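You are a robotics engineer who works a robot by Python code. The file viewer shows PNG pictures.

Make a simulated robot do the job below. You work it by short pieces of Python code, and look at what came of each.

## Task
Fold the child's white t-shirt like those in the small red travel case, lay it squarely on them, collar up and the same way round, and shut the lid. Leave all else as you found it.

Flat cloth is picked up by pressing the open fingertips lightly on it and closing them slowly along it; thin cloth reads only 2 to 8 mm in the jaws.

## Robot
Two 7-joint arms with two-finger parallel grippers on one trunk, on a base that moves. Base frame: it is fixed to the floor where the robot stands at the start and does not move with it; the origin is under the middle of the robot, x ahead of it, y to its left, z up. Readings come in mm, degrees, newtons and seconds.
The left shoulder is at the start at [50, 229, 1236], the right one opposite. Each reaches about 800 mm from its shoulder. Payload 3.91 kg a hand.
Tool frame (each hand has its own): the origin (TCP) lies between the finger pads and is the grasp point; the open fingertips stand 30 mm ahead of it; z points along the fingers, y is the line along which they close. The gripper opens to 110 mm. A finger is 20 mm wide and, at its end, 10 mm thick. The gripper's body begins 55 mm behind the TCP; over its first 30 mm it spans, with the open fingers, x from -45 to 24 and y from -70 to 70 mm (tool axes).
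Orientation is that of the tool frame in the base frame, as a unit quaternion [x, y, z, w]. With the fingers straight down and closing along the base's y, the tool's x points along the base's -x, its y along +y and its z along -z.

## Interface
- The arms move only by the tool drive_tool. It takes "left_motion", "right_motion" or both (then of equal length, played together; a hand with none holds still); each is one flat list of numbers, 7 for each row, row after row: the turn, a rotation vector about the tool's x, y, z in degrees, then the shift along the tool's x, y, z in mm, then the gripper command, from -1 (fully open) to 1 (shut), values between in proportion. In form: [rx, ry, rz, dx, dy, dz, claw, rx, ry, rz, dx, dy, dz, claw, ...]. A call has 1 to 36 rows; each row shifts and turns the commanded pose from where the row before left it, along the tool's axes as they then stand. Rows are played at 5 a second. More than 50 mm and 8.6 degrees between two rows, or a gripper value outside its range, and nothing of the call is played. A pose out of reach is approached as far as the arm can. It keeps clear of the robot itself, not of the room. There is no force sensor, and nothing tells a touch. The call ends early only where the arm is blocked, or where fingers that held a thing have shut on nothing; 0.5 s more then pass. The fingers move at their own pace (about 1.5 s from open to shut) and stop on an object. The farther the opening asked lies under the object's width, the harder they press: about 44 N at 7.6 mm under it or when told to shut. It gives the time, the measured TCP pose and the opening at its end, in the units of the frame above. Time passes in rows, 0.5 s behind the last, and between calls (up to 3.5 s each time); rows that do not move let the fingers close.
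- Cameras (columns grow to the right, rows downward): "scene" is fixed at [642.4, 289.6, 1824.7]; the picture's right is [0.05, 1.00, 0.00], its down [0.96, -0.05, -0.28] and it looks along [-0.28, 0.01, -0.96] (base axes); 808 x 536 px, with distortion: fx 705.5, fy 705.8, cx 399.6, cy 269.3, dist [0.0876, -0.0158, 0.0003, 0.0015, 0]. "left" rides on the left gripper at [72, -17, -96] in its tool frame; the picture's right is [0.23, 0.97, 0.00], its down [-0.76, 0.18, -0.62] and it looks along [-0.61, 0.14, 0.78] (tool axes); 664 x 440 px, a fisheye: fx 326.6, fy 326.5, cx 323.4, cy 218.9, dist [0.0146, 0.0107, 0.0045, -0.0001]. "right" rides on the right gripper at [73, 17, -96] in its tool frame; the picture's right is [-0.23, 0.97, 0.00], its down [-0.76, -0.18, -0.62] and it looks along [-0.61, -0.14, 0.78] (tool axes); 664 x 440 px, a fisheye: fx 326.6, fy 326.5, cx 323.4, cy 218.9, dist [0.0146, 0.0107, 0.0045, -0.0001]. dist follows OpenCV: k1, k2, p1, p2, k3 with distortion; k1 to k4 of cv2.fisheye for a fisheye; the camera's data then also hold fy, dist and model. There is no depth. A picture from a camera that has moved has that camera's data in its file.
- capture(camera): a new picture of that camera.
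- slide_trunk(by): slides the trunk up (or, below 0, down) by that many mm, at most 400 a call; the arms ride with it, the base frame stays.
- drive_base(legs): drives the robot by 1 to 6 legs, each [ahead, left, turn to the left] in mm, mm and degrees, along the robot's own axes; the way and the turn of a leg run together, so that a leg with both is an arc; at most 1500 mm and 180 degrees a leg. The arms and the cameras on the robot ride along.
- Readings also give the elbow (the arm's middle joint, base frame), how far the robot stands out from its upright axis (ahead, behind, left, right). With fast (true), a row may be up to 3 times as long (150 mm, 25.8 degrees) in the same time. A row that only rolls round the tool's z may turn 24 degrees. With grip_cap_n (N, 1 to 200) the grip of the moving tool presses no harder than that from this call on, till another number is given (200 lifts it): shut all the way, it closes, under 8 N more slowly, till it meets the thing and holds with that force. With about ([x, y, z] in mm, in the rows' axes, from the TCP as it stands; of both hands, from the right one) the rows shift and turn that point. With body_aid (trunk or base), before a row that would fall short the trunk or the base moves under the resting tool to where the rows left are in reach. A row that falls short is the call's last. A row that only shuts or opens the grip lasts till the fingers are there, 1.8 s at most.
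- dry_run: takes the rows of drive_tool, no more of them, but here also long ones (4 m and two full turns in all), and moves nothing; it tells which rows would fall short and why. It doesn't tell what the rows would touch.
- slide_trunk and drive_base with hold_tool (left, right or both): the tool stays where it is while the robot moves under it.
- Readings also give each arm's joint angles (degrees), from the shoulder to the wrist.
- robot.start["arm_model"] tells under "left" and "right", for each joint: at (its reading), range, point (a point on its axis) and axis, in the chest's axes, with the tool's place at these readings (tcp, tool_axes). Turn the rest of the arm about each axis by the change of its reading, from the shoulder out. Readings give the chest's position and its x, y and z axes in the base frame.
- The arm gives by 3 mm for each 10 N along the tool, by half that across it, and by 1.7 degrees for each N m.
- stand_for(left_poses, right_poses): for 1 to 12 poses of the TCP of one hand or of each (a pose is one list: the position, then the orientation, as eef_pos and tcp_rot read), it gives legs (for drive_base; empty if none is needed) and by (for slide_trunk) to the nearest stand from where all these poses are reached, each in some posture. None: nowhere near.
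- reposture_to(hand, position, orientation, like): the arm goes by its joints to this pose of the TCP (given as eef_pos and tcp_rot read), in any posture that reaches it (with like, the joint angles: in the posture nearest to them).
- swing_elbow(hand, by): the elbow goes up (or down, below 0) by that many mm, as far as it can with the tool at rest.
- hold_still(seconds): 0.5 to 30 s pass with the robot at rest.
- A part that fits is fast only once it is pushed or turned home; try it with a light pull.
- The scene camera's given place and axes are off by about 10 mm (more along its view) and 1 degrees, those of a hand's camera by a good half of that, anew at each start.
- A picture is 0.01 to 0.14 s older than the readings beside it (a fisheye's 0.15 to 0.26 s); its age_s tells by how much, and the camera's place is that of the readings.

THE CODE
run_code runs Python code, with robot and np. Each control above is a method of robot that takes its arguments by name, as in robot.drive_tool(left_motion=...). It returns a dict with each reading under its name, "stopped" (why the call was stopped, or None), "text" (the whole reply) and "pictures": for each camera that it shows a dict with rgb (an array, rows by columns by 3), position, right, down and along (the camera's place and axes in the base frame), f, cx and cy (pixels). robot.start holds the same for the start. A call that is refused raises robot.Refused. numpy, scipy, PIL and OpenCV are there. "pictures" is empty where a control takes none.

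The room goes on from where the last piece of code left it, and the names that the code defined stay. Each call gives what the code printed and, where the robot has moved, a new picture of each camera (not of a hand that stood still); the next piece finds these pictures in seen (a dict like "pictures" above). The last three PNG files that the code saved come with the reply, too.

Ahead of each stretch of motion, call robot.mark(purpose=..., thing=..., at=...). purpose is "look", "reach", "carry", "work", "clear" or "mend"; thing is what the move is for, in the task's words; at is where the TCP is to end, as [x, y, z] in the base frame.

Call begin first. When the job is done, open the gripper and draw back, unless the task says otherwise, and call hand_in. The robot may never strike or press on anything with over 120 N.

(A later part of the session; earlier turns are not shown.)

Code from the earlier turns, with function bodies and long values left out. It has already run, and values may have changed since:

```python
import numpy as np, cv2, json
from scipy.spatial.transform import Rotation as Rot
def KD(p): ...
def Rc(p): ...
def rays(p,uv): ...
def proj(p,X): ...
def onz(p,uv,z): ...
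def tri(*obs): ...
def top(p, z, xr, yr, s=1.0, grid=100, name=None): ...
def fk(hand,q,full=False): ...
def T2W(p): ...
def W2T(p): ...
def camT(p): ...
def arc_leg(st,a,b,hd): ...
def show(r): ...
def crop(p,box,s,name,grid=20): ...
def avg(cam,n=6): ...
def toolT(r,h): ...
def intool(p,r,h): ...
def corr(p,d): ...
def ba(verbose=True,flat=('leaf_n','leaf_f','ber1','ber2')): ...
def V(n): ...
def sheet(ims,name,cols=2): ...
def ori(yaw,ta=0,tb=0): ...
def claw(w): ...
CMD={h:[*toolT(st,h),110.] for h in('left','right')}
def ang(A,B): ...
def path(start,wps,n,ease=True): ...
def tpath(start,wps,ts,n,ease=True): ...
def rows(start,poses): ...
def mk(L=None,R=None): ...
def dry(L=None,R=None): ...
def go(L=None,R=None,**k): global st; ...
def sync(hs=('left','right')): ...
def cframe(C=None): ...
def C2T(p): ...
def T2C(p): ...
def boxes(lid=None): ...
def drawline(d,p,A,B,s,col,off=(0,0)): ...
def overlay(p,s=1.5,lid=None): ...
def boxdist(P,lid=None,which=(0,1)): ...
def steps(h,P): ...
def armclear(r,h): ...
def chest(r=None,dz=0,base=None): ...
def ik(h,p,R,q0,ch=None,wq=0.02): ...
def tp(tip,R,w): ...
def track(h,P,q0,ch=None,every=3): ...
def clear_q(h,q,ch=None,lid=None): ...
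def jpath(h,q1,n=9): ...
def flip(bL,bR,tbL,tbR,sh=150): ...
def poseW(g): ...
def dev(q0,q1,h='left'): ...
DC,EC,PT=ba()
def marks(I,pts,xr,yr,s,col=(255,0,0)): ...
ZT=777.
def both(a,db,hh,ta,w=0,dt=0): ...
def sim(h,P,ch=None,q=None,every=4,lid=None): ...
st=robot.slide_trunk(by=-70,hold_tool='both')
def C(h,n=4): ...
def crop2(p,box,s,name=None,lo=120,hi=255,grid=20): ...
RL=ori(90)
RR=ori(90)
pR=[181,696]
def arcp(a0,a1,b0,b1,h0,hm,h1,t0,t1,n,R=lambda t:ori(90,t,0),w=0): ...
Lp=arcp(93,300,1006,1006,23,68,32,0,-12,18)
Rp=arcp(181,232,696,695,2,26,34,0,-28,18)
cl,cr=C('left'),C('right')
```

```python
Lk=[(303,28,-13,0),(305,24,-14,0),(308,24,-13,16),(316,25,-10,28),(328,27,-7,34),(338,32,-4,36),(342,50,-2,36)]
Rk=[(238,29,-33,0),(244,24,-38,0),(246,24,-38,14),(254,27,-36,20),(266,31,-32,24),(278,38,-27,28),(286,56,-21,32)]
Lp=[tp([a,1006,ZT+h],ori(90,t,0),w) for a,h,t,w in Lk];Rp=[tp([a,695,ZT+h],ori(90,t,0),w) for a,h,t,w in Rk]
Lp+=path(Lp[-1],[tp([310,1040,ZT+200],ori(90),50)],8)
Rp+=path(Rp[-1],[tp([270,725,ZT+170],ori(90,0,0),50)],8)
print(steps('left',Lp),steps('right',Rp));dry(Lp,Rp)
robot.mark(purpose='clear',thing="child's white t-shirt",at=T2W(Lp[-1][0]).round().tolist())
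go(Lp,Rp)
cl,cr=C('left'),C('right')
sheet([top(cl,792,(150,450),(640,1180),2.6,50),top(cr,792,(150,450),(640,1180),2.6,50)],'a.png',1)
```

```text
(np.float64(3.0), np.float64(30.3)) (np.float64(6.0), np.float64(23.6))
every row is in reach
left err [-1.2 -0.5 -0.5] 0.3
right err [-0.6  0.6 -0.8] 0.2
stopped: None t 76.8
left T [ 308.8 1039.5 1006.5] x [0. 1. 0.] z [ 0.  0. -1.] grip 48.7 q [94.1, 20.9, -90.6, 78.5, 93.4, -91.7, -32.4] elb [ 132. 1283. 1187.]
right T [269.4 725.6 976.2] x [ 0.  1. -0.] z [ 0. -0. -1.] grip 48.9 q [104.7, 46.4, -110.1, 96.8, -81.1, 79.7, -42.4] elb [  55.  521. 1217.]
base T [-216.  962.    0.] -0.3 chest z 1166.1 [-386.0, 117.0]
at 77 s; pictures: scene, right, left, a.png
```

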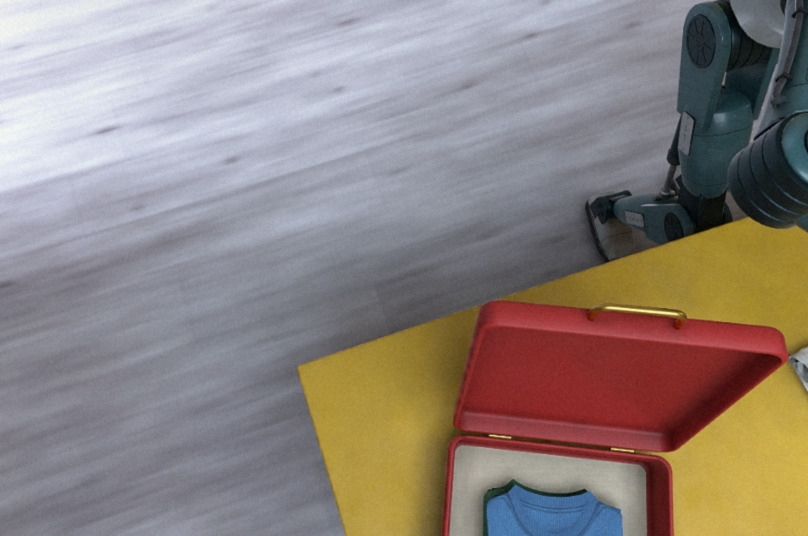

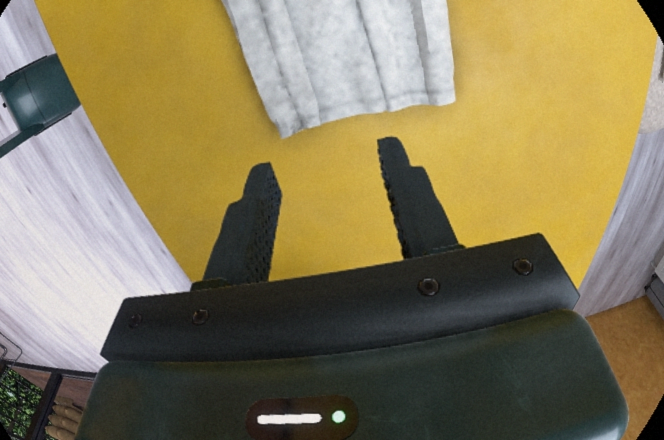

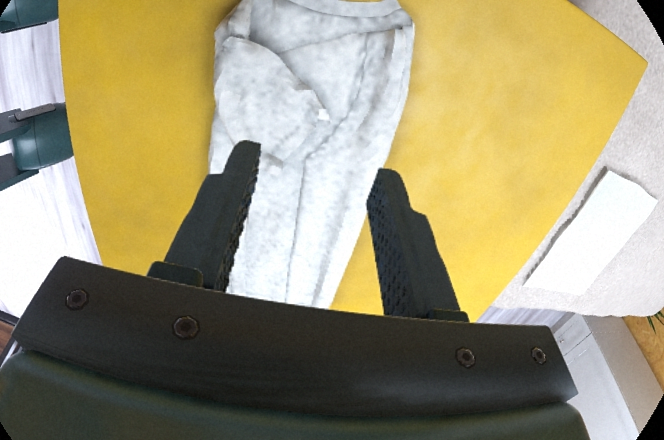

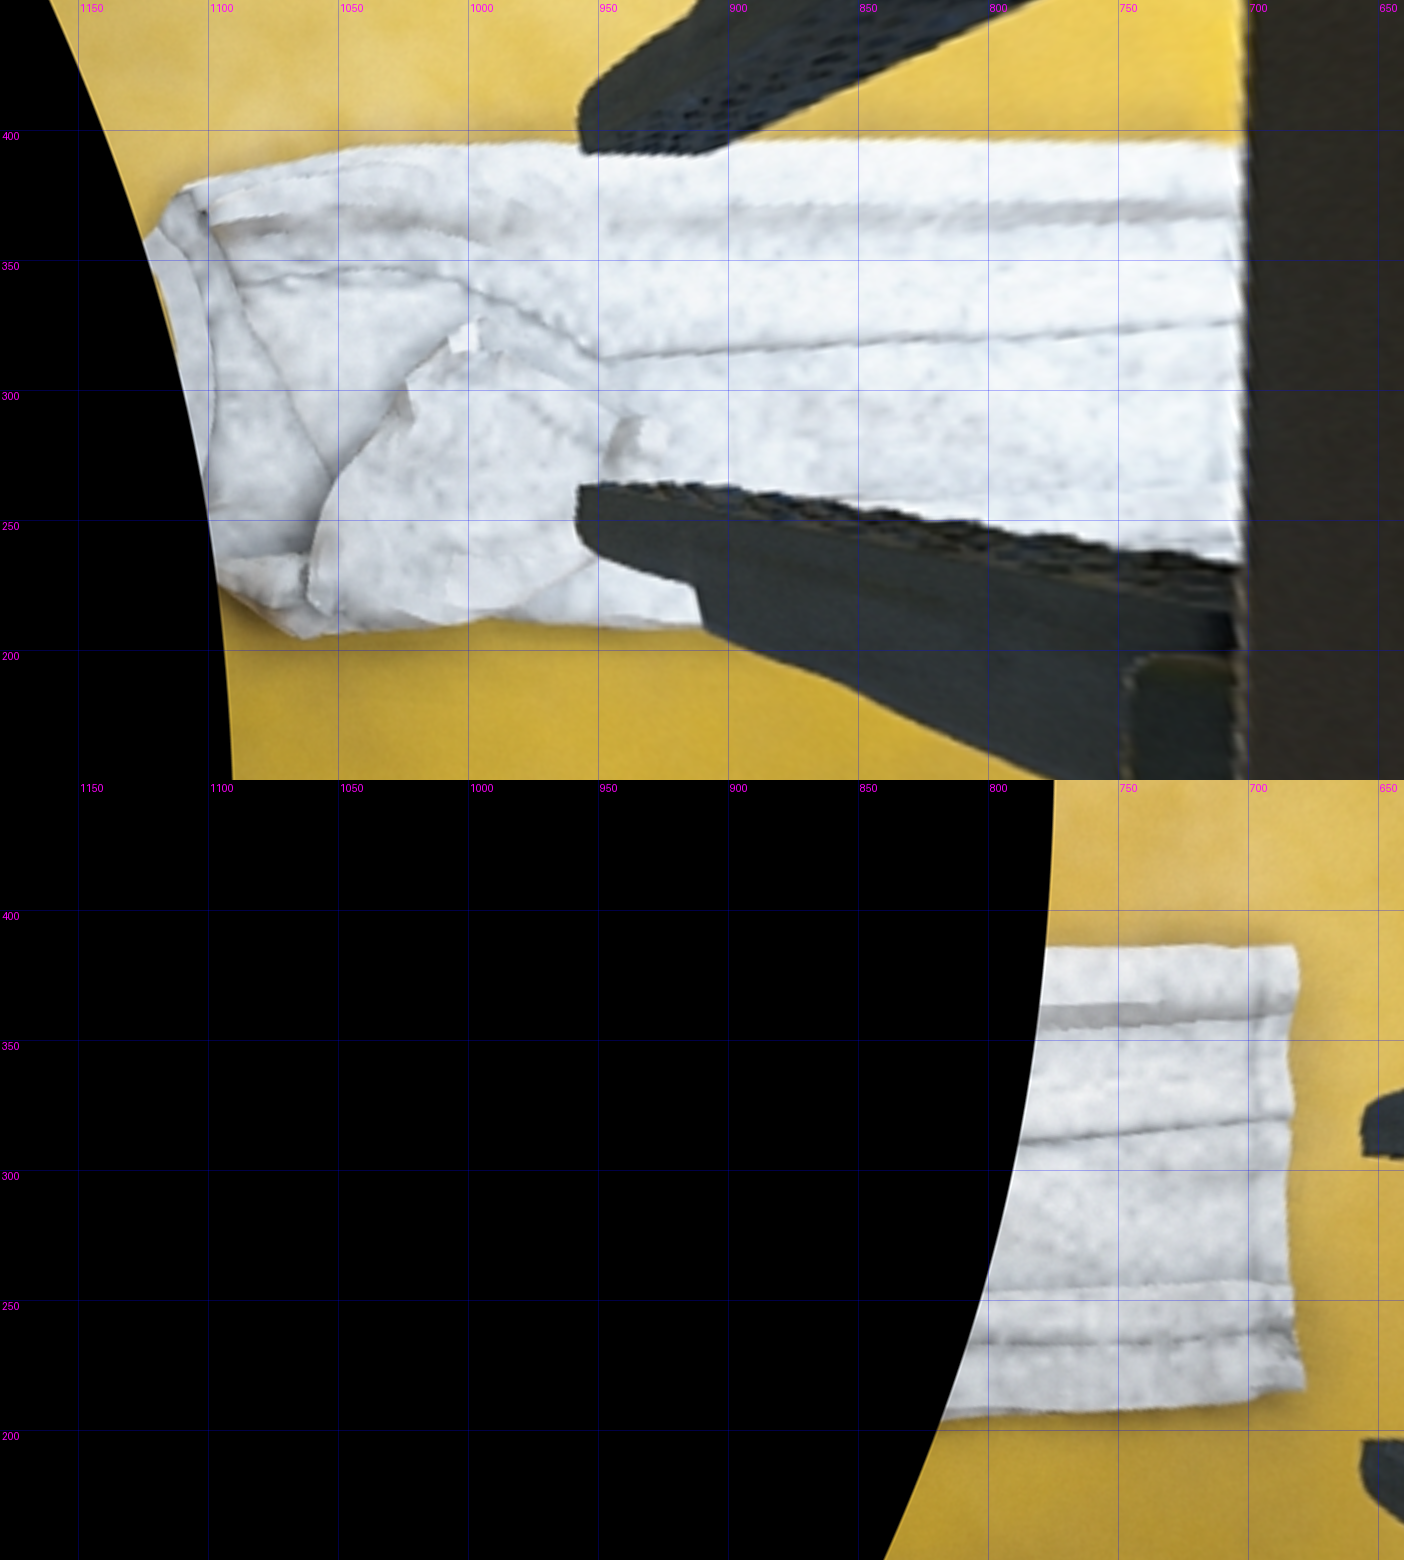

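```python
sN=corr(avg('scene',2),DC['scene'])
for z in(400,450,500):print('knee',onz(sN,[(712,222)],z).round())
for z in(750,800,850):print('hip',onz(sN,[(700,40),(735,95)],z).round())
def oL(tb=0,ta=8):return Rot.from_euler('x',tb,degrees=True).as_matrix()@ori(0,ta,0)
def oR(tb=0,ta=16):return Rot.from_euler('x',tb,degrees=True).as_matrix()@ori(180,ta,0)
ch=chest(base=(-175,760,0,1166))
for h,g in(('left',[tp([366,696,ZT+70],oL(),42),tp([366,696,ZT],oL(),42),tp([366,750,ZT+50],oL(),42)]),('right',[tp([228,696,ZT+70],oR(),42),tp([228,696,ZT],oR(),42),tp([228,750,ZT+50],oR(),42)])):
    q=np.array(st[h+'_joint angles'])
    for u in np.linspace(0,1,5):q,e,el=ik(h,*CMD[h][:2],q,chest(base=(-216+41*u,962-202*u,0,1166)))
    print(h,q,e,el,clear_q(h,q,ch))
    q=sim(h,path(CMD[h],g[:1],12)+g[1:],ch,q,every=6)
    ch2=chest(base=(-175,1050,0,1236));o=oL if h=='left' else oR;a=g[0][0][0]+(4 if h=='left' else 8)
    P=path(tp([a,1040,ZT+120],o(),0),[tp([a,1075,ZT+35],o(-30),0),tp([a,1130,ZT+70],o(-20),0),tp([a,1100,ZT],o(0),0)],9)
    sim(h,P,ch2,q,every=3)
```

```text
knee [[-82. 884. 400.]]
knee [[-72. 857. 450.]]
knee [[-62. 829. 500.]]
hip [[-321.  811.  750.]
 [-206.  821.  750.]]
hip [[-297.  777.  800.]
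 [-188.  787.  800.]]
hip [[-273.  744.  850.]
 [-169.  753.  850.]]
left [ 94.5  53.5 -90.6  95.7  93.  -92.7 -47.8] 0.0 [  75. 1226. 1182.] [589.0, 575.0, 572.0]
  l [336. 868. 942.] [ 89.  27. -94.  88.  85. -84. -74.] 0.0 [ 159. 1114. 1158.] [584.0, 407.0, 407.0]
  l [362. 696. 877.] [  82.   -4.  -98.   57.   80.  -76. -116.] 0.0 [ 180.  947. 1121.] [464.0, 258.0, 258.0]
  l [362. 750. 857.] [  81.    5. -100.   66.   79.  -73. -116.] 0.0 [ 181.  998. 1115.] [516.0, 308.0, 308.0]
left min clear 258.0 max err 0
  l [ 362. 1061.  854.] [  70.   15.  -97.   68.   79.  -54. -124.] 0.0 [ 161. 1340. 1131.] [842.0, 656.0, 619.0]
  l [ 362. 1139.  873.] [  72.   28.  -95.   77.   81.  -55. -129.] 0.0 [ 143. 1406. 1144.] [856.0, 731.0, 693.0]
  l [ 362. 1100.  807.] [  69.    9. -103.   60.   72.  -61. -122.] 0.0 [ 162. 1311. 1121.] [824.0, 643.0, 643.0]
left min clear 593.0 max err 0
right [ 103.    18.9 -105.9   95.4  -78.6   77.5  -16.4] 0.0 [ 168.  449. 1228.] [79.0, 71.0, 260.0]
  r [245. 710. 926.] [ 101.   20. -112.  107.  -94.   72.  -48.] 0.0 [ 169.  443. 1216.] [67.0, 53.0, 243.0]
  r [220. 696. 876.] [ 100.   21. -122.  117. -112.   63.  -77.] 0.0 [ 167.  435. 1207.] [58.0, 32.0, 221.0]
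  r [220. 750. 856.] [  95.   11. -119.  109. -112.   65.  -74.] 0.0 [ 182.  487. 1183.] [37.0, 35.0, 278.0]
right min clear 0.0 max err 0
  r [ 219. 1061.  853.] [  86.   -6. -125.   89. -109.   74.  -78.] 0.0 [ 180.  867. 1202.] [385.0, 389.0, 604.0]
  r [ 219. 1139.  872.] [  83.  -17. -120.   75. -104.   79.  -83.] 0.0 [ 163.  928. 1192.] [427.0, 447.0, 680.0]
  r [ 219. 1100.  806.] [  78.   -3. -124.   86. -121.   59.  -74.] 0.0 [ 174.  853. 1160.] [368.0, 370.0, 630.0]
right min clear 326.0 max err 0
at 77 s; pictures: none, as the robot has not moved
```

```python
BA=(-205,890,-25);BB=(-205,1075,-25)
ch=chest(base=(*BA,1166))
QQ={}
for h,a,o in(('left',366,oL),('right',228,oR)):
    g=[tp([a,696,ZT+70],o(),42),tp([a,696,ZT],o(),42),tp([a,740,ZT+45],o(),42),tp([a,800,ZT+60],o(),42)]
    q=np.array(st[h+'_joint angles'])
    for u in np.linspace(0,1,5):
        cc=chest(base=(-216+(BA[0]+216)*u,962+(BA[1]-962)*u,BA[2]*u,1166));q,e,el=ik(h,*CMD[h][:2],q,cc);print(h,q,e,el,clear_q(h,q,cc))
    q=sim(h,path(CMD[h],g[:1],12)+g[1:],ch,q,every=6)
    ch2=chest(base=(*BB,1236))
    P=path(tp([a,985,ZT+130],o(),0),[tp([a,1075,ZT+35],o(-30),0),tp([a,1130,ZT+70],o(-20),0),tp([a,1100,ZT],o(0),0)],9)
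    sim(h,P,ch2,q,every=3)
```

```text
left [ 94.1  20.5 -90.5  77.7  93.5 -91.7 -32.8] 0.0 [ 131. 1281. 1187.] [777.0, 575.0, 572.0]
left [ 94.3  33.6 -90.7  87.9  93.5 -91.9 -29.5] 0.0 [ 145. 1291. 1186.] [752.0, 575.0, 572.0]
left [ 94.7  46.8 -90.8  96.9  93.5 -92.2 -27.3] 0.0 [ 155. 1297. 1184.] [716.0, 575.0, 573.0]
left [ 95.1  60.2 -90.8 104.8  93.4 -92.8 -26.5] 0.0 [ 158. 1299. 1181.] [679.0, 575.0, 573.0]
left [ 95.6  73.9 -90.7 111.6  93.2 -93.8 -27.2] 0.0 [ 156. 1297. 1176.] [640.0, 575.0, 573.0]
  l [336. 868. 942.] [ 89.  42. -95.  95.  85. -85. -57.] 0.0 [ 239. 1150. 1160.] [633.0, 407.0, 407.0]
  l [362. 696. 877.] [  83.    8.  -98.   55.   81.  -76. -106.] 0.0 [ 226.  970. 1124.] [489.0, 258.0, 258.0]
  l [362. 800. 867.] [  83.   29. -100.   79.   78.  -74. -102.] 0.0 [ 245. 1077. 1128.] [594.0, 354.0, 354.0]
left min clear 258.0 max err 0
  l [ 362. 1036.  859.] [  72.   42.  -99.   85.   74.  -51. -106.] 0.0 [ 227. 1339. 1158.] [817.0, 626.0, 593.0]
  l [ 362. 1140.  874.] [  70.   61.  -98.   95.   79.  -47. -117.] 0.0 [ 191. 1431. 1177.] [819.0, 736.0, 694.0]
  l [ 362. 1100.  807.] [  69.   41. -104.   80.   69.  -58. -106.] 0.0 [ 224. 1336. 1144.] [817.0, 643.0, 643.0]
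left min clear 546.0 max err 0
right [ 104.7   46.6 -110.1   96.5  -80.9   79.8  -42.6] 0.0 [  55.  521. 1217.] [145.0, 126.0, 259.0]
right [ 102.7   34.6 -108.    90.3  -79.4   79.4  -43.2] 0.0 [  53.  523. 1219.] [148.0, 129.0, 260.0]
right [ 101.1   23.  -106.2   83.3  -78.3   79.7  -44.7] 0.0 [  48.  528. 1217.] [153.0, 133.0, 259.0]
right [  99.7   11.5 -104.6   75.6  -77.5   80.4  -46.9] 0.0 [  40.  537. 1213.] [161.0, 139.0, 259.0]
right [ 9.850e+01  1.000e-01 -1.032e+02  6.720e+01 -7.690e+01  8.140e+01
 -4.990e+01] 0.0 [  30.  549. 1208.] [172.0, 149.0, 260.0]
  r [245. 710. 926.] [  97.    7. -108.   84.  -90.   71.  -83.] 0.0 [  16.  515. 1196.] [167.0, 139.0, 243.0]
  r [220. 696. 876.] [  95.   14. -115.   96. -103.   57. -117.] 0.0 [  -4.  482. 1182.] [169.0, 140.0, 222.0]
  r [220. 800. 866.] [  91.   -2. -113.   90. -105.   61. -107.] 0.0 [  36.  556. 1165.] [159.0, 159.0, 326.0]
right min clear 138.0 max err 0
  r [ 220. 1035.  858.] [  80.  -21. -120.   69. -112.   71. -106.] 0.0 [  48.  845. 1175.] [385.0, 385.0, 578.0]
  r [ 220. 1140.  873.] [  51.  -21.  -90.   70. -151.   88. -119.] 44.3 [  -2.  871. 1060.] [435.0, 435.0, 654.0]
  r [ 220. 1100.  806.] [  48.  -19.  -90.   58. -145.   73. -122.] 0.0 [ -13.  866. 1044.] [438.0, 438.0, 630.0]
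right min clear 319.0 max err 44.5
at 77 s; pictures: none, as the robot has not moved
```

```python
BA=(-195,860,-15);BB=(-195,1100,-15)
ch=chest(base=(*BA,1166))
for h,a,o in(('left',366,oL),('right',228,oR)):
    g=[tp([a,696,ZT+70],o(),42),tp([a,696,ZT],o(),42),tp([a,750,ZT+45],o(),42)]
    q=np.array(st[h+'_joint angles'])
    for u in np.linspace(0,1,5):
        cc=chest(base=(-216+(BA[0]+216)*u,962+(BA[1]-962)*u,BA[2]*u,1166));q,e,el=ik(h,*CMD[h][:2],q,cc)
    print(h,q,e,el,clear_q(h,q,cc))
    q=sim(h,path(CMD[h],g[:1],12)+g[1:],ch,q,every=6)
    ch2=chest(base=(*BB,1236))
    P=path(tp([a,990,ZT+115],o(),0),[tp([a,1075,ZT+35],o(-30),0),tp([a,1125,ZT+70],o(-20),0),tp([a,1100,ZT],o(0),0)],9)
    sim(h,P,ch2,q,every=2)
```

```text
left [ 95.1  62.7 -90.7 105.9  93.3 -93.  -31.7] 0.0 [ 135. 1284. 1180.] [642.0, 575.0, 573.0]
  l [336. 868. 942.] [ 89.  32. -95.  90.  85. -85. -62.] 0.0 [ 214. 1142. 1159.] [631.0, 407.0, 407.0]
  l [362. 696. 877.] [  82.   -2.  -98.   49.   81.  -76. -112.] 0.0 [ 200.  958. 1121.] [476.0, 258.0, 258.0]
  l [362. 750. 852.] [  81.    9. -100.   62.   79.  -73. -109.] 0.0 [ 214. 1015. 1113.] [534.0, 308.0, 308.0]
left min clear 258.0 max err 0
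  l [ 362. 1016.  879.] [  76.   17.  -99.   68.   77.  -62. -109.] 0.0 [ 213. 1301. 1158.] [819.0, 584.0, 573.0]
  l [ 362. 1075.  839.] [  66.   33.  -95.   77.   80.  -42. -119.] 0.0 [ 190. 1392. 1125.] [870.0, 696.0, 631.0]
  l [ 362. 1135.  873.] [  72.   41.  -97.   85.   78.  -52. -117.] 0.0 [ 188. 1429. 1158.] [871.0, 728.0, 689.0]
  l [ 362. 1113.  828.] [  72.   28. -102.   74.   72.  -60. -111.] 0.0 [ 204. 1363. 1142.] [861.0, 665.0, 665.0]
  l [ 362. 1100.  807.] [  70.   22. -104.   68.   71.  -61. -111.] 0.0 [ 204. 1334. 1131.] [845.0, 643.0, 643.0]
left min clear 552.0 max err 0
right [ 100.7   12.2 -104.7   82.1  -77.8   79.4  -37.5] 0.0 [  74.  503. 1218.] [125.0, 109.0, 259.0]
  r [245. 710. 926.] [  99.   17. -110.   96.  -92.   71.  -70.] 0.0 [  65.  480. 1206.] [117.0, 100.0, 244.0]
  r [220. 696. 876.] [  97.   22. -119.  107. -108.   59. -103.] 0.0 [  51.  454. 1193.] [114.0, 100.0, 221.0]
  r [220. 750. 851.] [  92.   13. -117.  102. -111.   60.  -97.] 0.0 [  77.  498. 1170.] [100.0, 99.0, 278.0]
right min clear 98.0 max err 0
  r [ 220. 1016.  878.] [  88.    2. -121.   93. -114.   65.  -94.] 0.0 [  95.  794. 1213.] [328.0, 328.0, 556.0]
  r [ 220. 1074.  838.] [  79.  -20. -126.   69. -110.   79.  -98.] 0.0 [  94.  913. 1169.] [438.0, 438.0, 619.0]
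  r [ 220. 1134.  872.] [  67.  -18. -103.   68. -129.   90. -104.] 0.0 [  78.  909. 1118.] [438.0, 438.0, 676.0]
  r [ 220. 1113.  827.] [  62.   -7. -102.   75. -132.   75. -103.] 0.0 [  67.  852. 1089.] [388.0, 388.0, 652.0]
  r [ 220. 1100.  806.] [  60.   -3. -102.   76. -134.   70. -104.] 0.0 [  60.  834. 1078.] [375.0, 375.0, 630.0]
right min clear 302.0 max err 0
at 77 s; pictures: none, as the robot has not moved
```

```python
robot.mark(purpose='reach',thing="child's white t-shirt",at=T2W([366,696,807]).round().tolist())
st=robot.drive_base(legs=[arc_leg(st,-197,868,-17)],hold_tool='both');show(st);sync();print(armclear(st,'right'))
def grippts(h,p,R):
    s=-1 if h=='left' else 1
    P=[[x,y,z] for x in(-45,-10,24) for y in(-72,-36,0,36,72) for z in(-55,-85,-120)]+[[x,s*17+y,z] for x in(55,95) for y in(-22,22) for z in(-80,-120)]+[[x,y,z] for x in(-10,10) for y in(-35,35) for z in(30,0,-30)]
    P+=[[55*np.cos(t),55*np.sin(t),z] for t in np.arange(8)*np.pi/4 for z in(-150,-190,-235)]
    return np.array(P,float)@R.T+p
def handgap(L,R):
    from scipy.spatial.distance import cdist
    return [round(float(cdist(grippts('left',l[0],l[1]),grippts('right',r[0],r[1])).min())) for l,r in zip(L,R)]
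Lp=path(CMD['left'],[tp([360,850,ZT+140],oL(0,4)@Rot.from_euler('z',-30,degrees=True).as_matrix(),44),tp([366,696,ZT+70],oL(),44)],19)
Rp=path(CMD['right'],[tp([226,696,ZT+70],oR(),44)],19)
print(steps('left',Lp),steps('right',Rp),handgap(Lp,Rp));dry(Lp,Rp)
print([round(np.degrees(np.arctan2(l[1][1,0],l[1][0,0]))) for l in Lp])
sim('right',Rp);
```

```text
stopped: None t 79.9
left T [ 309.8 1039.4 1006. ] x [ 0.01  1.   -0.  ] z [ 0. -0. -1.] grip 48.7 q [94.6, 64.5, -90.0, 107.4, 93.0, -93.2, -30.2] elb [ 142. 1289. 1178.]
right T [269.4 725.1 976.8] x [-0.  1. -0.] z [-0. -0. -1.] grip 48.9 q [100.2, 10.6, -104.2, 79.9, -77.6, 79.9, -40.2] elb [  65.  510. 1216.]
base T [-193.  871.    0.] -17.0 chest z 1165.7 [-386.0, 117.0]
[134.0, 117.0, 259.0]
(np.float64(8.6), np.float64(30.7)) (np.float64(7.7), np.float64(9.8)) [167, 158, 149, 138, 127, 118, 112, 102, 87, 64, 47, 35, 32, 38, 40, 49, 54, 57, 56]
every row is in reach
[87, 85, 82, 78, 73, 66, 59, 51, 43, 34, 27, 22, 17, 12, 9, 6, 3, 2, 0]
  r [263. 722. 965.] [ 100.   12. -105.   83.  -81.   78.  -48.] 0.0 [  62.  506. 1213.] [132.0, 114.0, 257.0]
  r [250. 714. 939.] [  99.   14. -108.   91.  -88.   74.  -65.] 0.0 [  57.  492. 1206.] [129.0, 109.0, 248.0]
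  r [233. 705. 906.] [  98.   18. -112.  100.  -98.   67.  -86.] 0.0 [  48.  474. 1198.] [126.0, 107.0, 235.0]
  r [222. 698. 884.] [  97.   20. -116.  104. -106.   61. -100.] 0.0 [  40.  462. 1192.] [126.0, 109.0, 225.0]
  r [218. 696. 876.] [  96.   21. -118.  106. -108.   59. -106.] 0.0 [  38.  458. 1190.] [126.0, 110.0, 222.0]
right min clear 107.0 max err 0
at 80 s; pictures: scene
```

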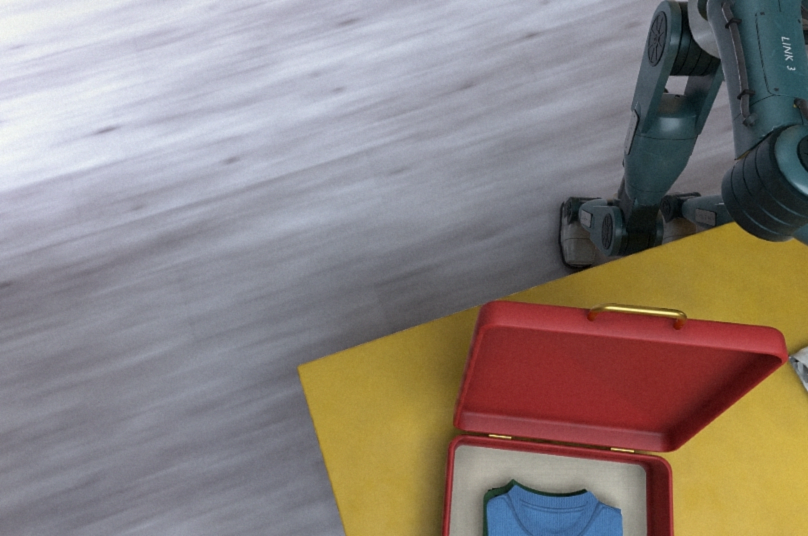

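```python
Lp=path(CMD['left'],[tp([370,870,ZT+140],oL(0,4)@Rot.from_euler('z',-25,degrees=True).as_matrix(),44),tp([367,696,ZT+70],oL(),44)],22)
Rp=path(CMD['right'],[tp([226,696,ZT+70],oR(),44)],18);Rp+=[Rp[-1]]*4
print(steps('left',Lp),steps('right',Rp),handgap(Lp,Rp));dry(Lp,Rp)
go(Lp,Rp);print(armclear(st,'right'))
cl,cr=C('left'),C('right')
sheet([top(cl,792,(150,450),(620,920),2.6,50),top(cr,792,(150,450),(620,920),2.6,50)],'a.png',2)
```

```text
(np.float64(8.1), np.float64(27.1)) (np.float64(8.0), np.float64(10.3)) [169, 163, 157, 152, 147, 144, 145, 145, 135, 118, 97, 81, 75, 69, 65, 64, 64, 65, 66, 63, 60, 57]
every row is in reach
left err [ 0.1 -0.2 -0. ] 0.2
right err [0.2 0.1 0.3] 0.3
stopped: None t 84.8
left T [362.9 695.8 876.7] x [0.99 0.   0.14] z [ 0.14  0.   -0.99] grip 45.6 q [81.2, -1.0, -95.5, 48.5, 79.3, -77.3, -111.1] elb [ 204.  961. 1117.]
right T [217.9 696.1 876.1] x [-0.96 -0.   -0.27] z [ 0.27  0.   -0.96] grip 45.8 q [96.3, 21.5, -117.4, 105.6, -107.8, 58.6, -106.1] elb [  37.  457. 1189.]
base T [-193.  871.    0.] -17.0 chest z 1166.0 [-386.0, 117.0]
[125.0, 110.0, 221.0]
at 85 s; pictures: scene, right, left, a.png
```

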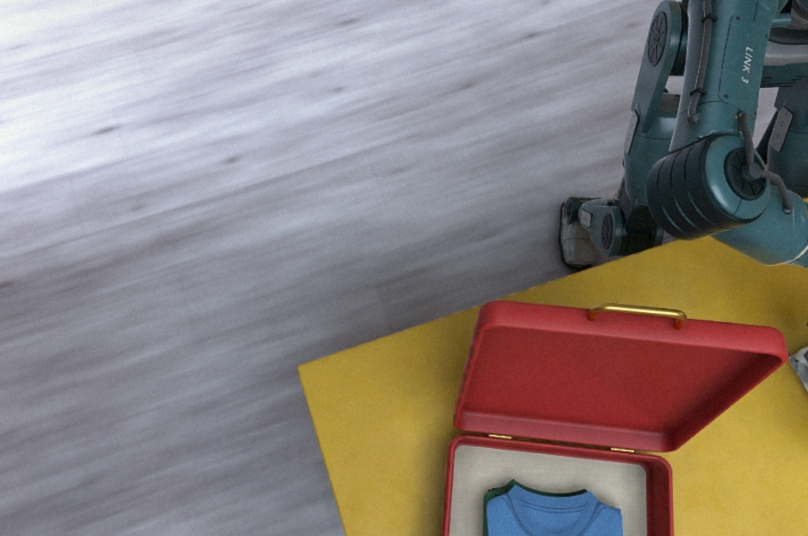

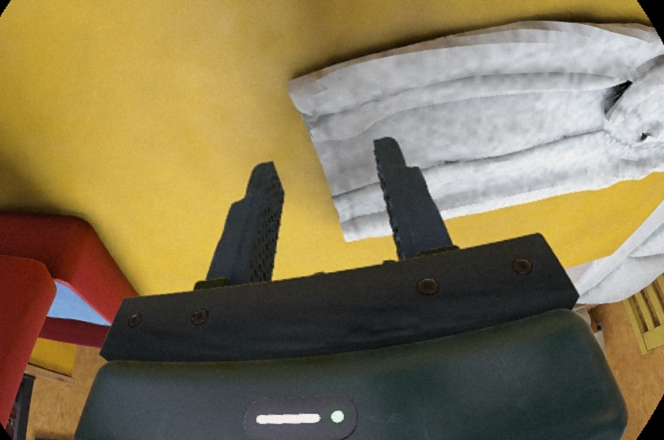

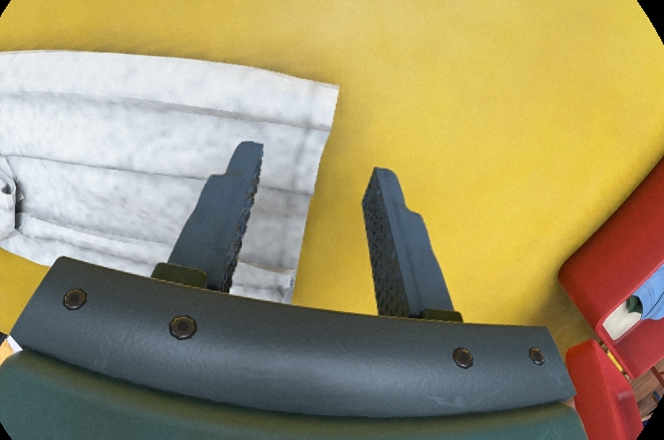

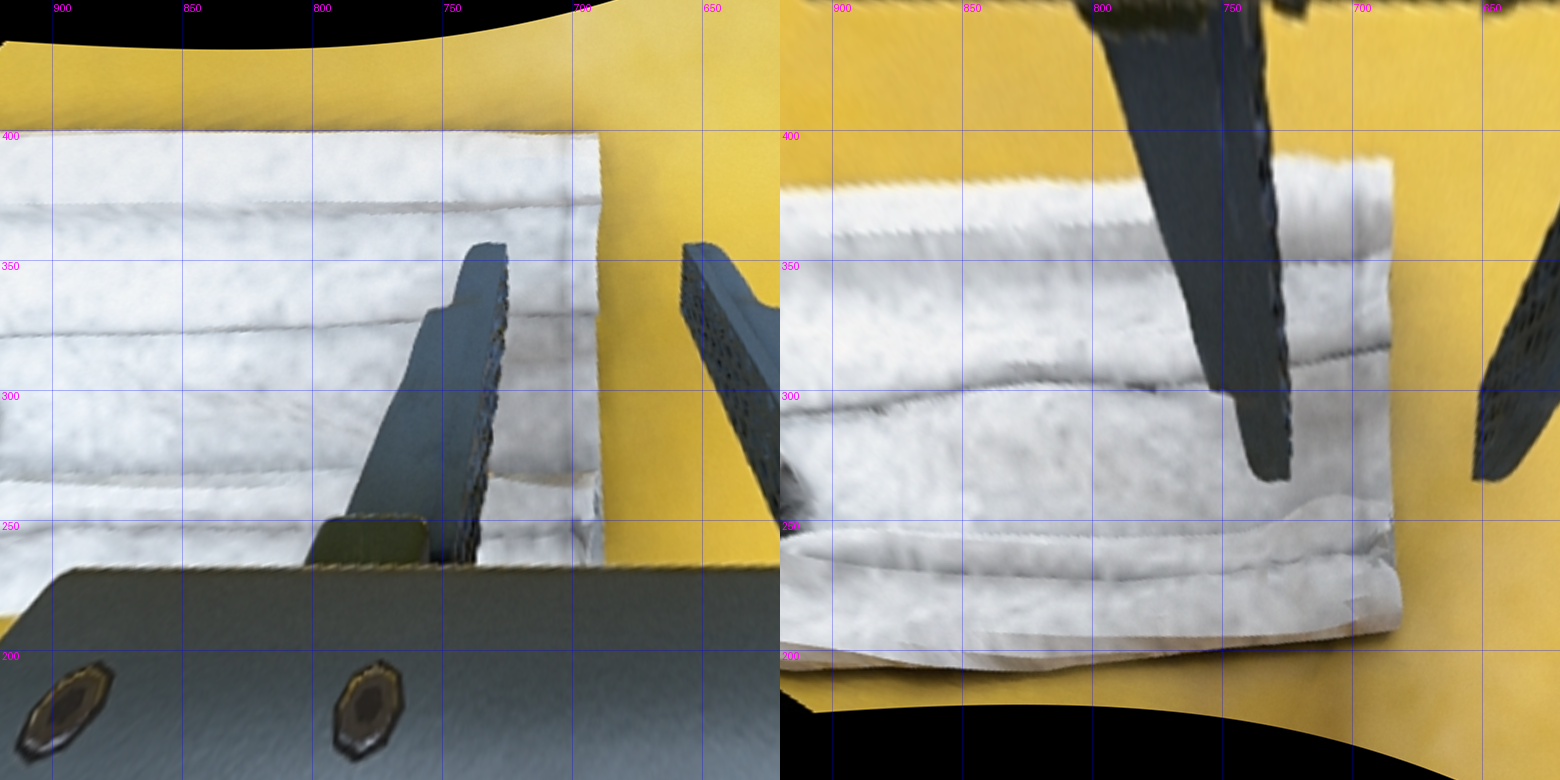

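```python
def low(R,w):
    # lowest point of the fingertips relative to the tip centre
    return min((R@np.array([x,s*y,0]))[2] for x in(-10,10) for s in(-1,1) for y in(w/2,w/2+6))
ch=chest(base=(-187,838,-21,1166))
RL=oL(10,8);RR=oR(10,12)
print(low(RL,44),low(RR,44))
gL=[tp([379,699,ZT+30],RL,44),tp([379,699,ZT+4],RL,44)];gR=[tp([226,693,ZT+30],RR,44),tp([226,693,ZT+2],RR,44)]
for h,g in(('left',gL),('right',gR)):
    q,e,el=ik(h,*CMD[h][:2],st[h+'_joint angles'],ch);sim(h,path(CMD[h],g,6),ch,q,3)
print(handgap(gL,gR))
```

```text
-6.2327364630362805 -6.9096794252661144
  l [374. 694. 844.] [  80.    5. -100.   53.   77.  -80. -108.] 0.0 [ 230.  933. 1106.] [455.0, 237.0, 237.0]
  l [375. 694. 810.] [  76.    2. -101.   46.   76.  -78. -111.] 0.0 [ 218.  916. 1088.] [438.0, 231.0, 231.0]
left min clear 231.0 max err 0
  r [220. 688. 843.] [  89.   17. -115.   99. -104.   52. -112.] 0.0 [  34.  431. 1154.] [111.0, 101.0, 190.0]
  r [220. 688. 808.] [  85.   16. -116.   95. -106.   48. -114.] 0.0 [  33.  434. 1131.] [113.0, 107.0, 189.0]
right min clear 100.0 max err 0
[56, 57]
at 85 s; pictures: none, as the robot has not moved
```

```python
st=robot.drive_base(legs=[arc_leg(st,-187,838,-21)],hold_tool='both');show(st);sync()
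gL=[tp([379,699,ZT+32],RL,44),tp([379,699,780.5],RL,44)];gR=[tp([226,693,ZT+32],RR,44),tp([226,693,779],RR,44)]
Lp=path(CMD['left'],gL,8);Rp=path(CMD['right'],gR,8);dry(Lp,Rp)
go(Lp,Rp);print(armclear(st,'right'))
```

```text
stopped: None t 86.2
left T [362.7 696.4 877. ] x [ 0.99 -0.    0.14] z [ 0.14 -0.01 -0.99] grip 45.6 q [82.7, 14.0, -97.5, 67.5, 78.9, -76.5, -103.2] elb [ 242.  977. 1125.]
right T [217.8 696.6 876.3] x [-0.96  0.   -0.27] z [ 0.27  0.   -0.96] grip 45.8 q [94.8, 12.2, -115.0, 101.9, -107.1, 60.5, -104.5] elb [  44.  451. 1183.]
base T [-187.  838.    0.] -21.2 chest z 1165.7 [-386.0, 117.0]
every row is in reach
left err [-0.2  0.4  6.4] 0.5
right err [-1.3  0.5  3.7] 0.6
stopped: None t 88.1
left T [374.6 694.2 816.2] x [ 0.99 -0.02  0.14] z [ 0.14  0.16 -0.98] grip 44.9 q [76.7, 2.1, -101.1, 46.2, 76.5, -78.4, -111.1] elb [ 217.  917. 1091.]
right T [218.5 688.4 811.6] x [-0.98  0.04 -0.21] z [ 0.21  0.16 -0.96] grip 45.8 q [84.9, 15.9, -115.8, 94.5, -105.5, 49.6, -113.9] elb [  32.  434. 1130.]
base T [-187.  838.    0.] -21.2 chest z 1166.2 [-386.0, 117.0]
[116.0, 110.0, 191.0]
at 88 s; pictures: scene, right, left
```

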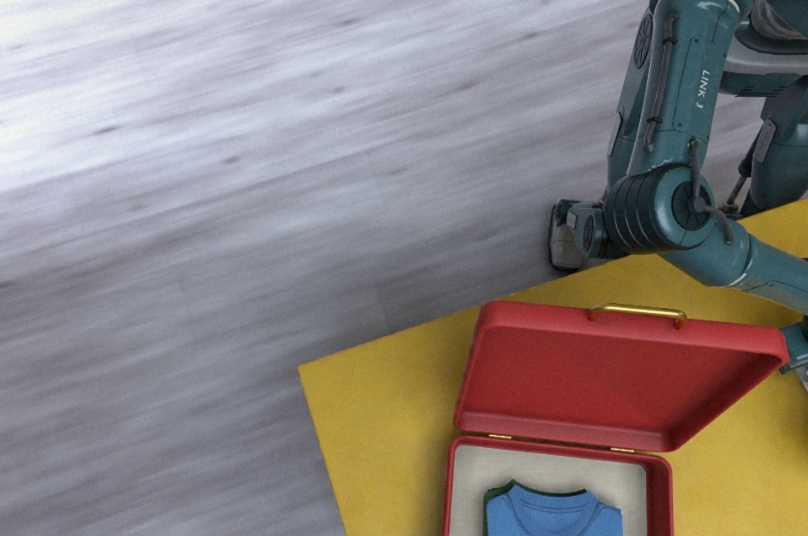

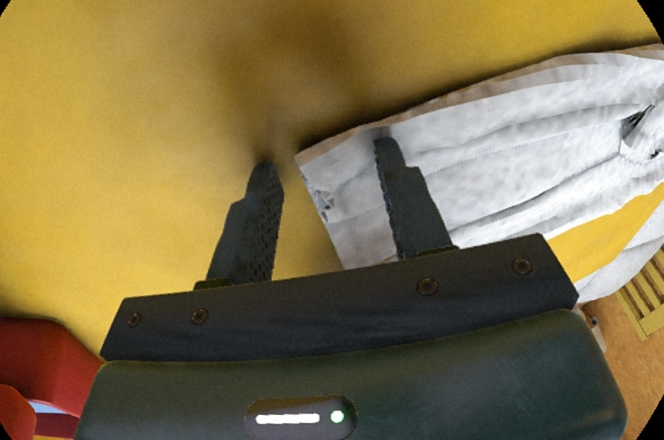

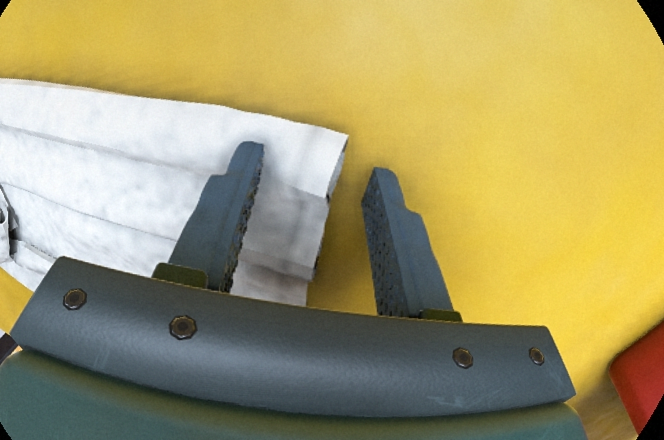

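```python
ws=[44,38,32,26,20,14,0,0]
Lp=[tp([379,699,783.8-0.15*i],RL,w) for i,w in enumerate(ws)];Rp=[tp([226,693,780-0.15*i],RR,w) for i,w in enumerate(ws)]
go(Lp,Rp)
cl,cr=C('left'),C('right')
sheet([crop2(cl,(150,60,450,300),2.6,None,60),crop2(cr,(200,60,500,300),2.6,None,60)],'a.png')
```

```text
left err [0.4 0.4 3.4] 0.5
right err [-0.1 -0.   2. ] 0.1
stopped: None t 95.2
left T [375.2 694.3 815.4] x [ 0.99 -0.02  0.14] z [ 0.14  0.17 -0.97] grip 4.8 q [76.7, 1.7, -101.1, 45.7, 76.4, -78.9, -110.9] elb [ 216.  916. 1090.]
right T [219.7 687.9 809.8] x [-0.98  0.04 -0.2 ] z [ 0.21  0.17 -0.96] grip 4.8 q [84.7, 16.1, -115.7, 94.3, -105.3, 49.2, -114.5] elb [  31.  434. 1129.]
base T [-187.  838.    0.] -21.2 chest z 1165.5 [-386.0, 117.0]
at 95 s; pictures: scene, right, left, a.png
```

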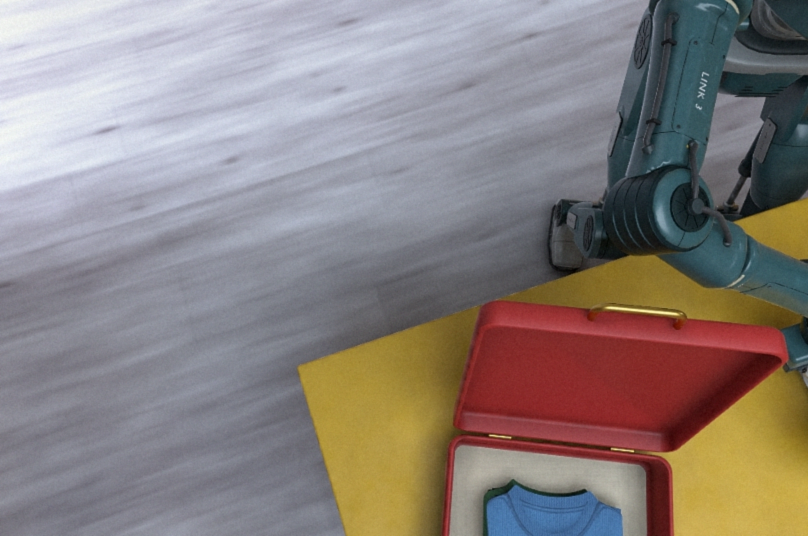

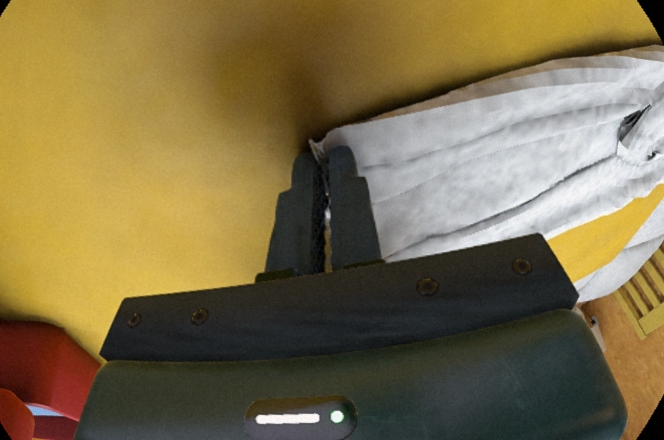

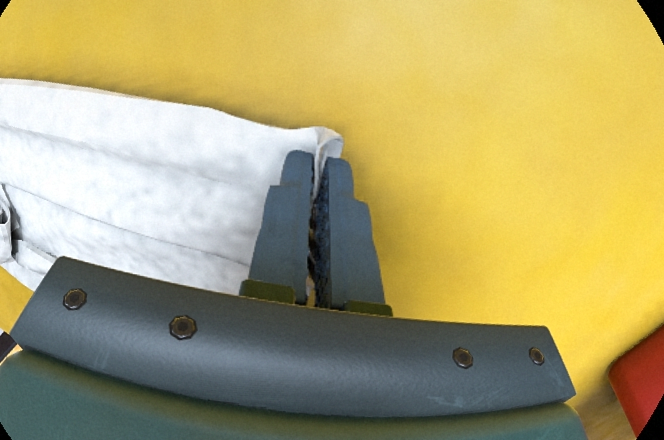

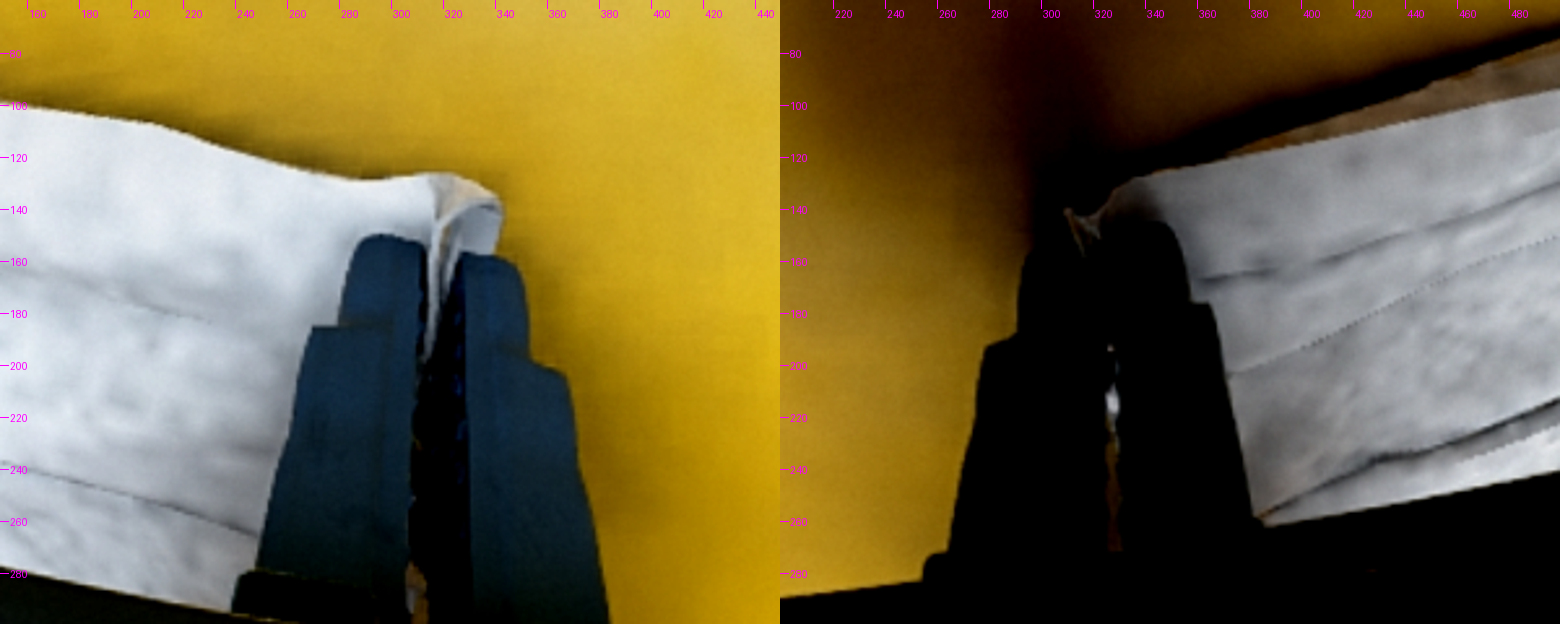

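```python
Lp=path(CMD['left'],[tp([379,712,ZT+28],oL(8,8),0),tp([379,751,ZT+55],oL(0,8),0)],7)
Rp=path(CMD['right'],[tp([226,706,ZT+24],oR(8,12),0),tp([226,745,ZT+51],oR(0,12),0)],7)
robot.mark(purpose='work',thing="child's white t-shirt",at=T2W([379,1075,840]).round().tolist())
dry(Lp,Rp);go(Lp,Rp)
st=robot.slide_trunk(by=70);show(st);sync()
ch2=chest(base=(-190,1123,-21,1236))
for h,a,o,ta in(('left',379,oL,8),('right',226,oR,12)):
    P=path(tp([a,1030,ZT+120],o(0,ta),0),[tp([a,1070,ZT+38],o(-28,ta),0),tp([a,1115,ZT+70],o(-22,ta),0),tp([a,1095,ZT+8],o(-15,ta),0)],9)
    sim(h,P,ch2,None,every=2)
```

```text
every row is in reach
left err [-0.1 -0.5  0.6] 0.3
right err [-0.1  0.3  0.7] 0.2
stopped: None t 97.0
left T [374.7 750.5 862.3] x [ 0.99 -0.    0.15] z [ 0.15  0.   -0.99] grip 2.9 q [81.7, 22.9, -98.4, 74.4, 77.4, -74.7, -104.4] elb [ 246. 1025. 1120.]
right T [219.7 745.3 858. ] x [-0.98  0.   -0.21] z [ 0.21 -0.   -0.98] grip 3.1 q [91.1, 3.2, -113.5, 93.9, -103.2, 63.0, -104.9] elb [  65.  495. 1163.]
base T [-187.  838.    0.] -21.2 chest z 1165.5 [-386.0, 117.0]
stopped: the arm was blocked (the scanner: something stands in the trunk's way); the commanded pose is now the measured one t 99.5
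left T [375.  750.9 887. ] x [ 0.99 -0.    0.14] z [ 0.14  0.   -0.99] grip 2.9 q [81.9, 22.8, -98.8, 74.4, 77.7, -74.4, -104.4] elb [ 246. 1025. 1146.]
right T [219.5 744.9 882.7] x [-0.98  0.   -0.21] z [ 0.21 -0.   -0.98] grip 3.1 q [91.3, 3.2, -113.8, 93.9, -103.0, 62.6, -104.8] elb [  65.  495. 1190.]
base T [-187.  838.    0.] -21.2 chest z 1190.7 [-411.0, 92.0]
  l [ 375. 1040.  885.] [  76.   26.  -98.   75.   75.  -63. -105.] 0.0 [ 241. 1330. 1163.] [845.0, 608.0, 598.0]
  l [ 375. 1074.  843.] [  67.   38.  -95.   79.   77.  -43. -113.] 0.0 [ 221. 1396. 1132.] [873.0, 693.0, 633.0]
  l [ 375. 1126.  874.] [  70.   47.  -95.   88.   78.  -48. -114.] 0.0 [ 213. 1441. 1155.] [873.0, 735.0, 683.0]
  l [ 375. 1112.  833.] [  68.   40.  -97.   81.   74.  -48. -112.] 0.0 [ 220. 1407. 1138.] [873.0, 709.0, 672.0]
  l [ 375. 1103.  814.] [  66.   36.  -98.   77.   73.  -48. -112.] 0.0 [ 221. 1389. 1128.] [872.0, 696.0, 663.0]
left min clear 586.0 max err 0
  r [ 220. 1040.  884.] [  87.   -5. -119.   87. -106.   65. -103.] 0.0 [  76.  821. 1212.] [359.0, 359.0, 580.0]
  r [ 220. 1074.  842.] [  78.  -21. -123.   67. -110.   79. -105.] 0.0 [  76.  911. 1165.] [440.0, 440.0, 618.0]
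  r [ 220. 1126.  873.] [  56.  -21.  -91.   64. -144.  100. -118.] 0.4 [  39.  929. 1077.] [471.0, 471.0, 667.0]
  r [ 220. 1112.  832.] [  52.  -16.  -91.   64. -145.   92. -119.] 0.0 [  28.  909. 1057.] [459.0, 459.0, 657.0]
  r [ 220. 1103.  813.] [  51.  -15.  -92.   64. -146.   89. -119.] 0.0 [  23.  901. 1050.] [454.0, 454.0, 650.0]
right min clear 340.0 max err 0.4
at 100 s; pictures: scene, right, left
```

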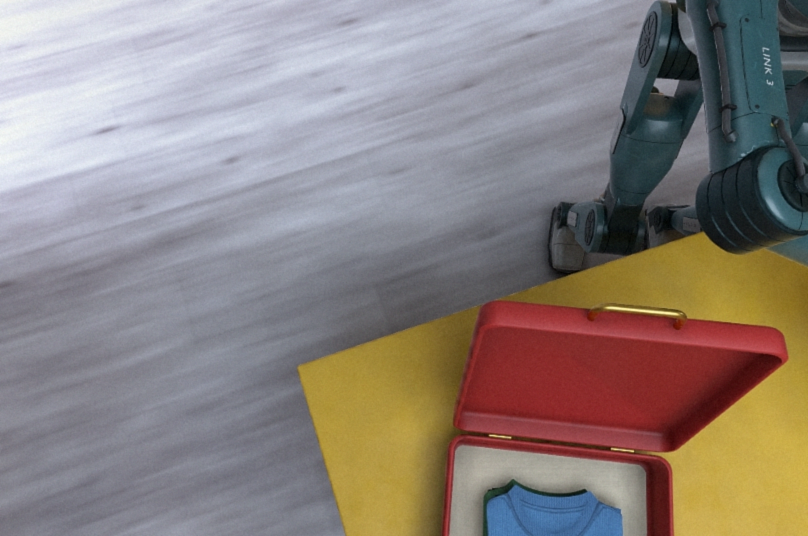

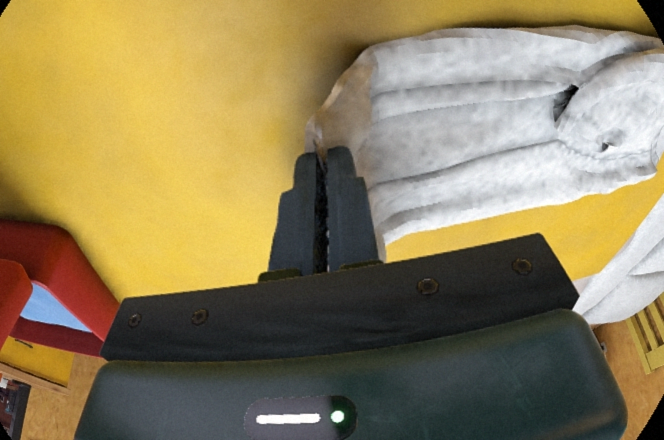

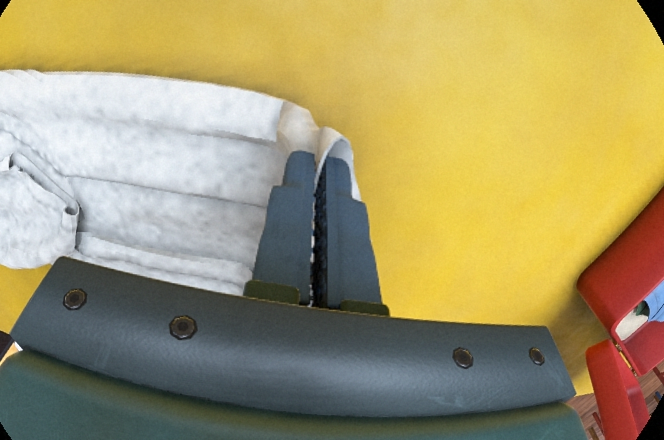

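```python
st=robot.drive_base(legs=[arc_leg(st,-225,848,-12)],hold_tool='both');show(st);print(armclear(st,'right'))
if st['stopped'] is None:
    st=robot.slide_trunk(by=45);show(st)
sync()
```

```text
stopped: None t 101.5
left T [374.5 751.9 887.5] x [0.99 0.   0.14] z [ 0.14 -0.   -0.99] grip 2.9 q [79.8, 0.5, -95.2, 43.0, 80.0, -74.4, -123.2] elb [ 163.  981. 1134.]
right T [219.6 744.8 882.9] x [-0.98 -0.   -0.2 ] z [ 0.2   0.   -0.98] grip 3.1 q [92.1, 13.3, -115.0, 94.2, -102.2, 61.7, -105.8] elb [  63.  497. 1193.]
base T [-229.  850.    0.] -11.6 chest z 1190.6 [-411.0, 92.0]
[120.0, 112.0, 267.0]
stopped: None t 102.7
left T [375.2 752.1 931.6] x [0.99 0.   0.14] z [ 0.14  0.   -0.99] grip 2.9 q [79.7, 0.5, -95.1, 42.9, 79.8, -74.4, -123.3] elb [ 163.  981. 1179.]
right T [219.8 744.6 927.7] x [-0.98 -0.   -0.2 ] z [ 0.2   0.   -0.98] grip 3.1 q [92.0, 13.3, -114.9, 94.2, -102.3, 61.8, -105.9] elb [  63.  497. 1238.]
base T [-229.  850.    0.] -11.6 chest z 1235.8 [-456.0, 47.0]
at 103 s; pictures: scene, right, left
```

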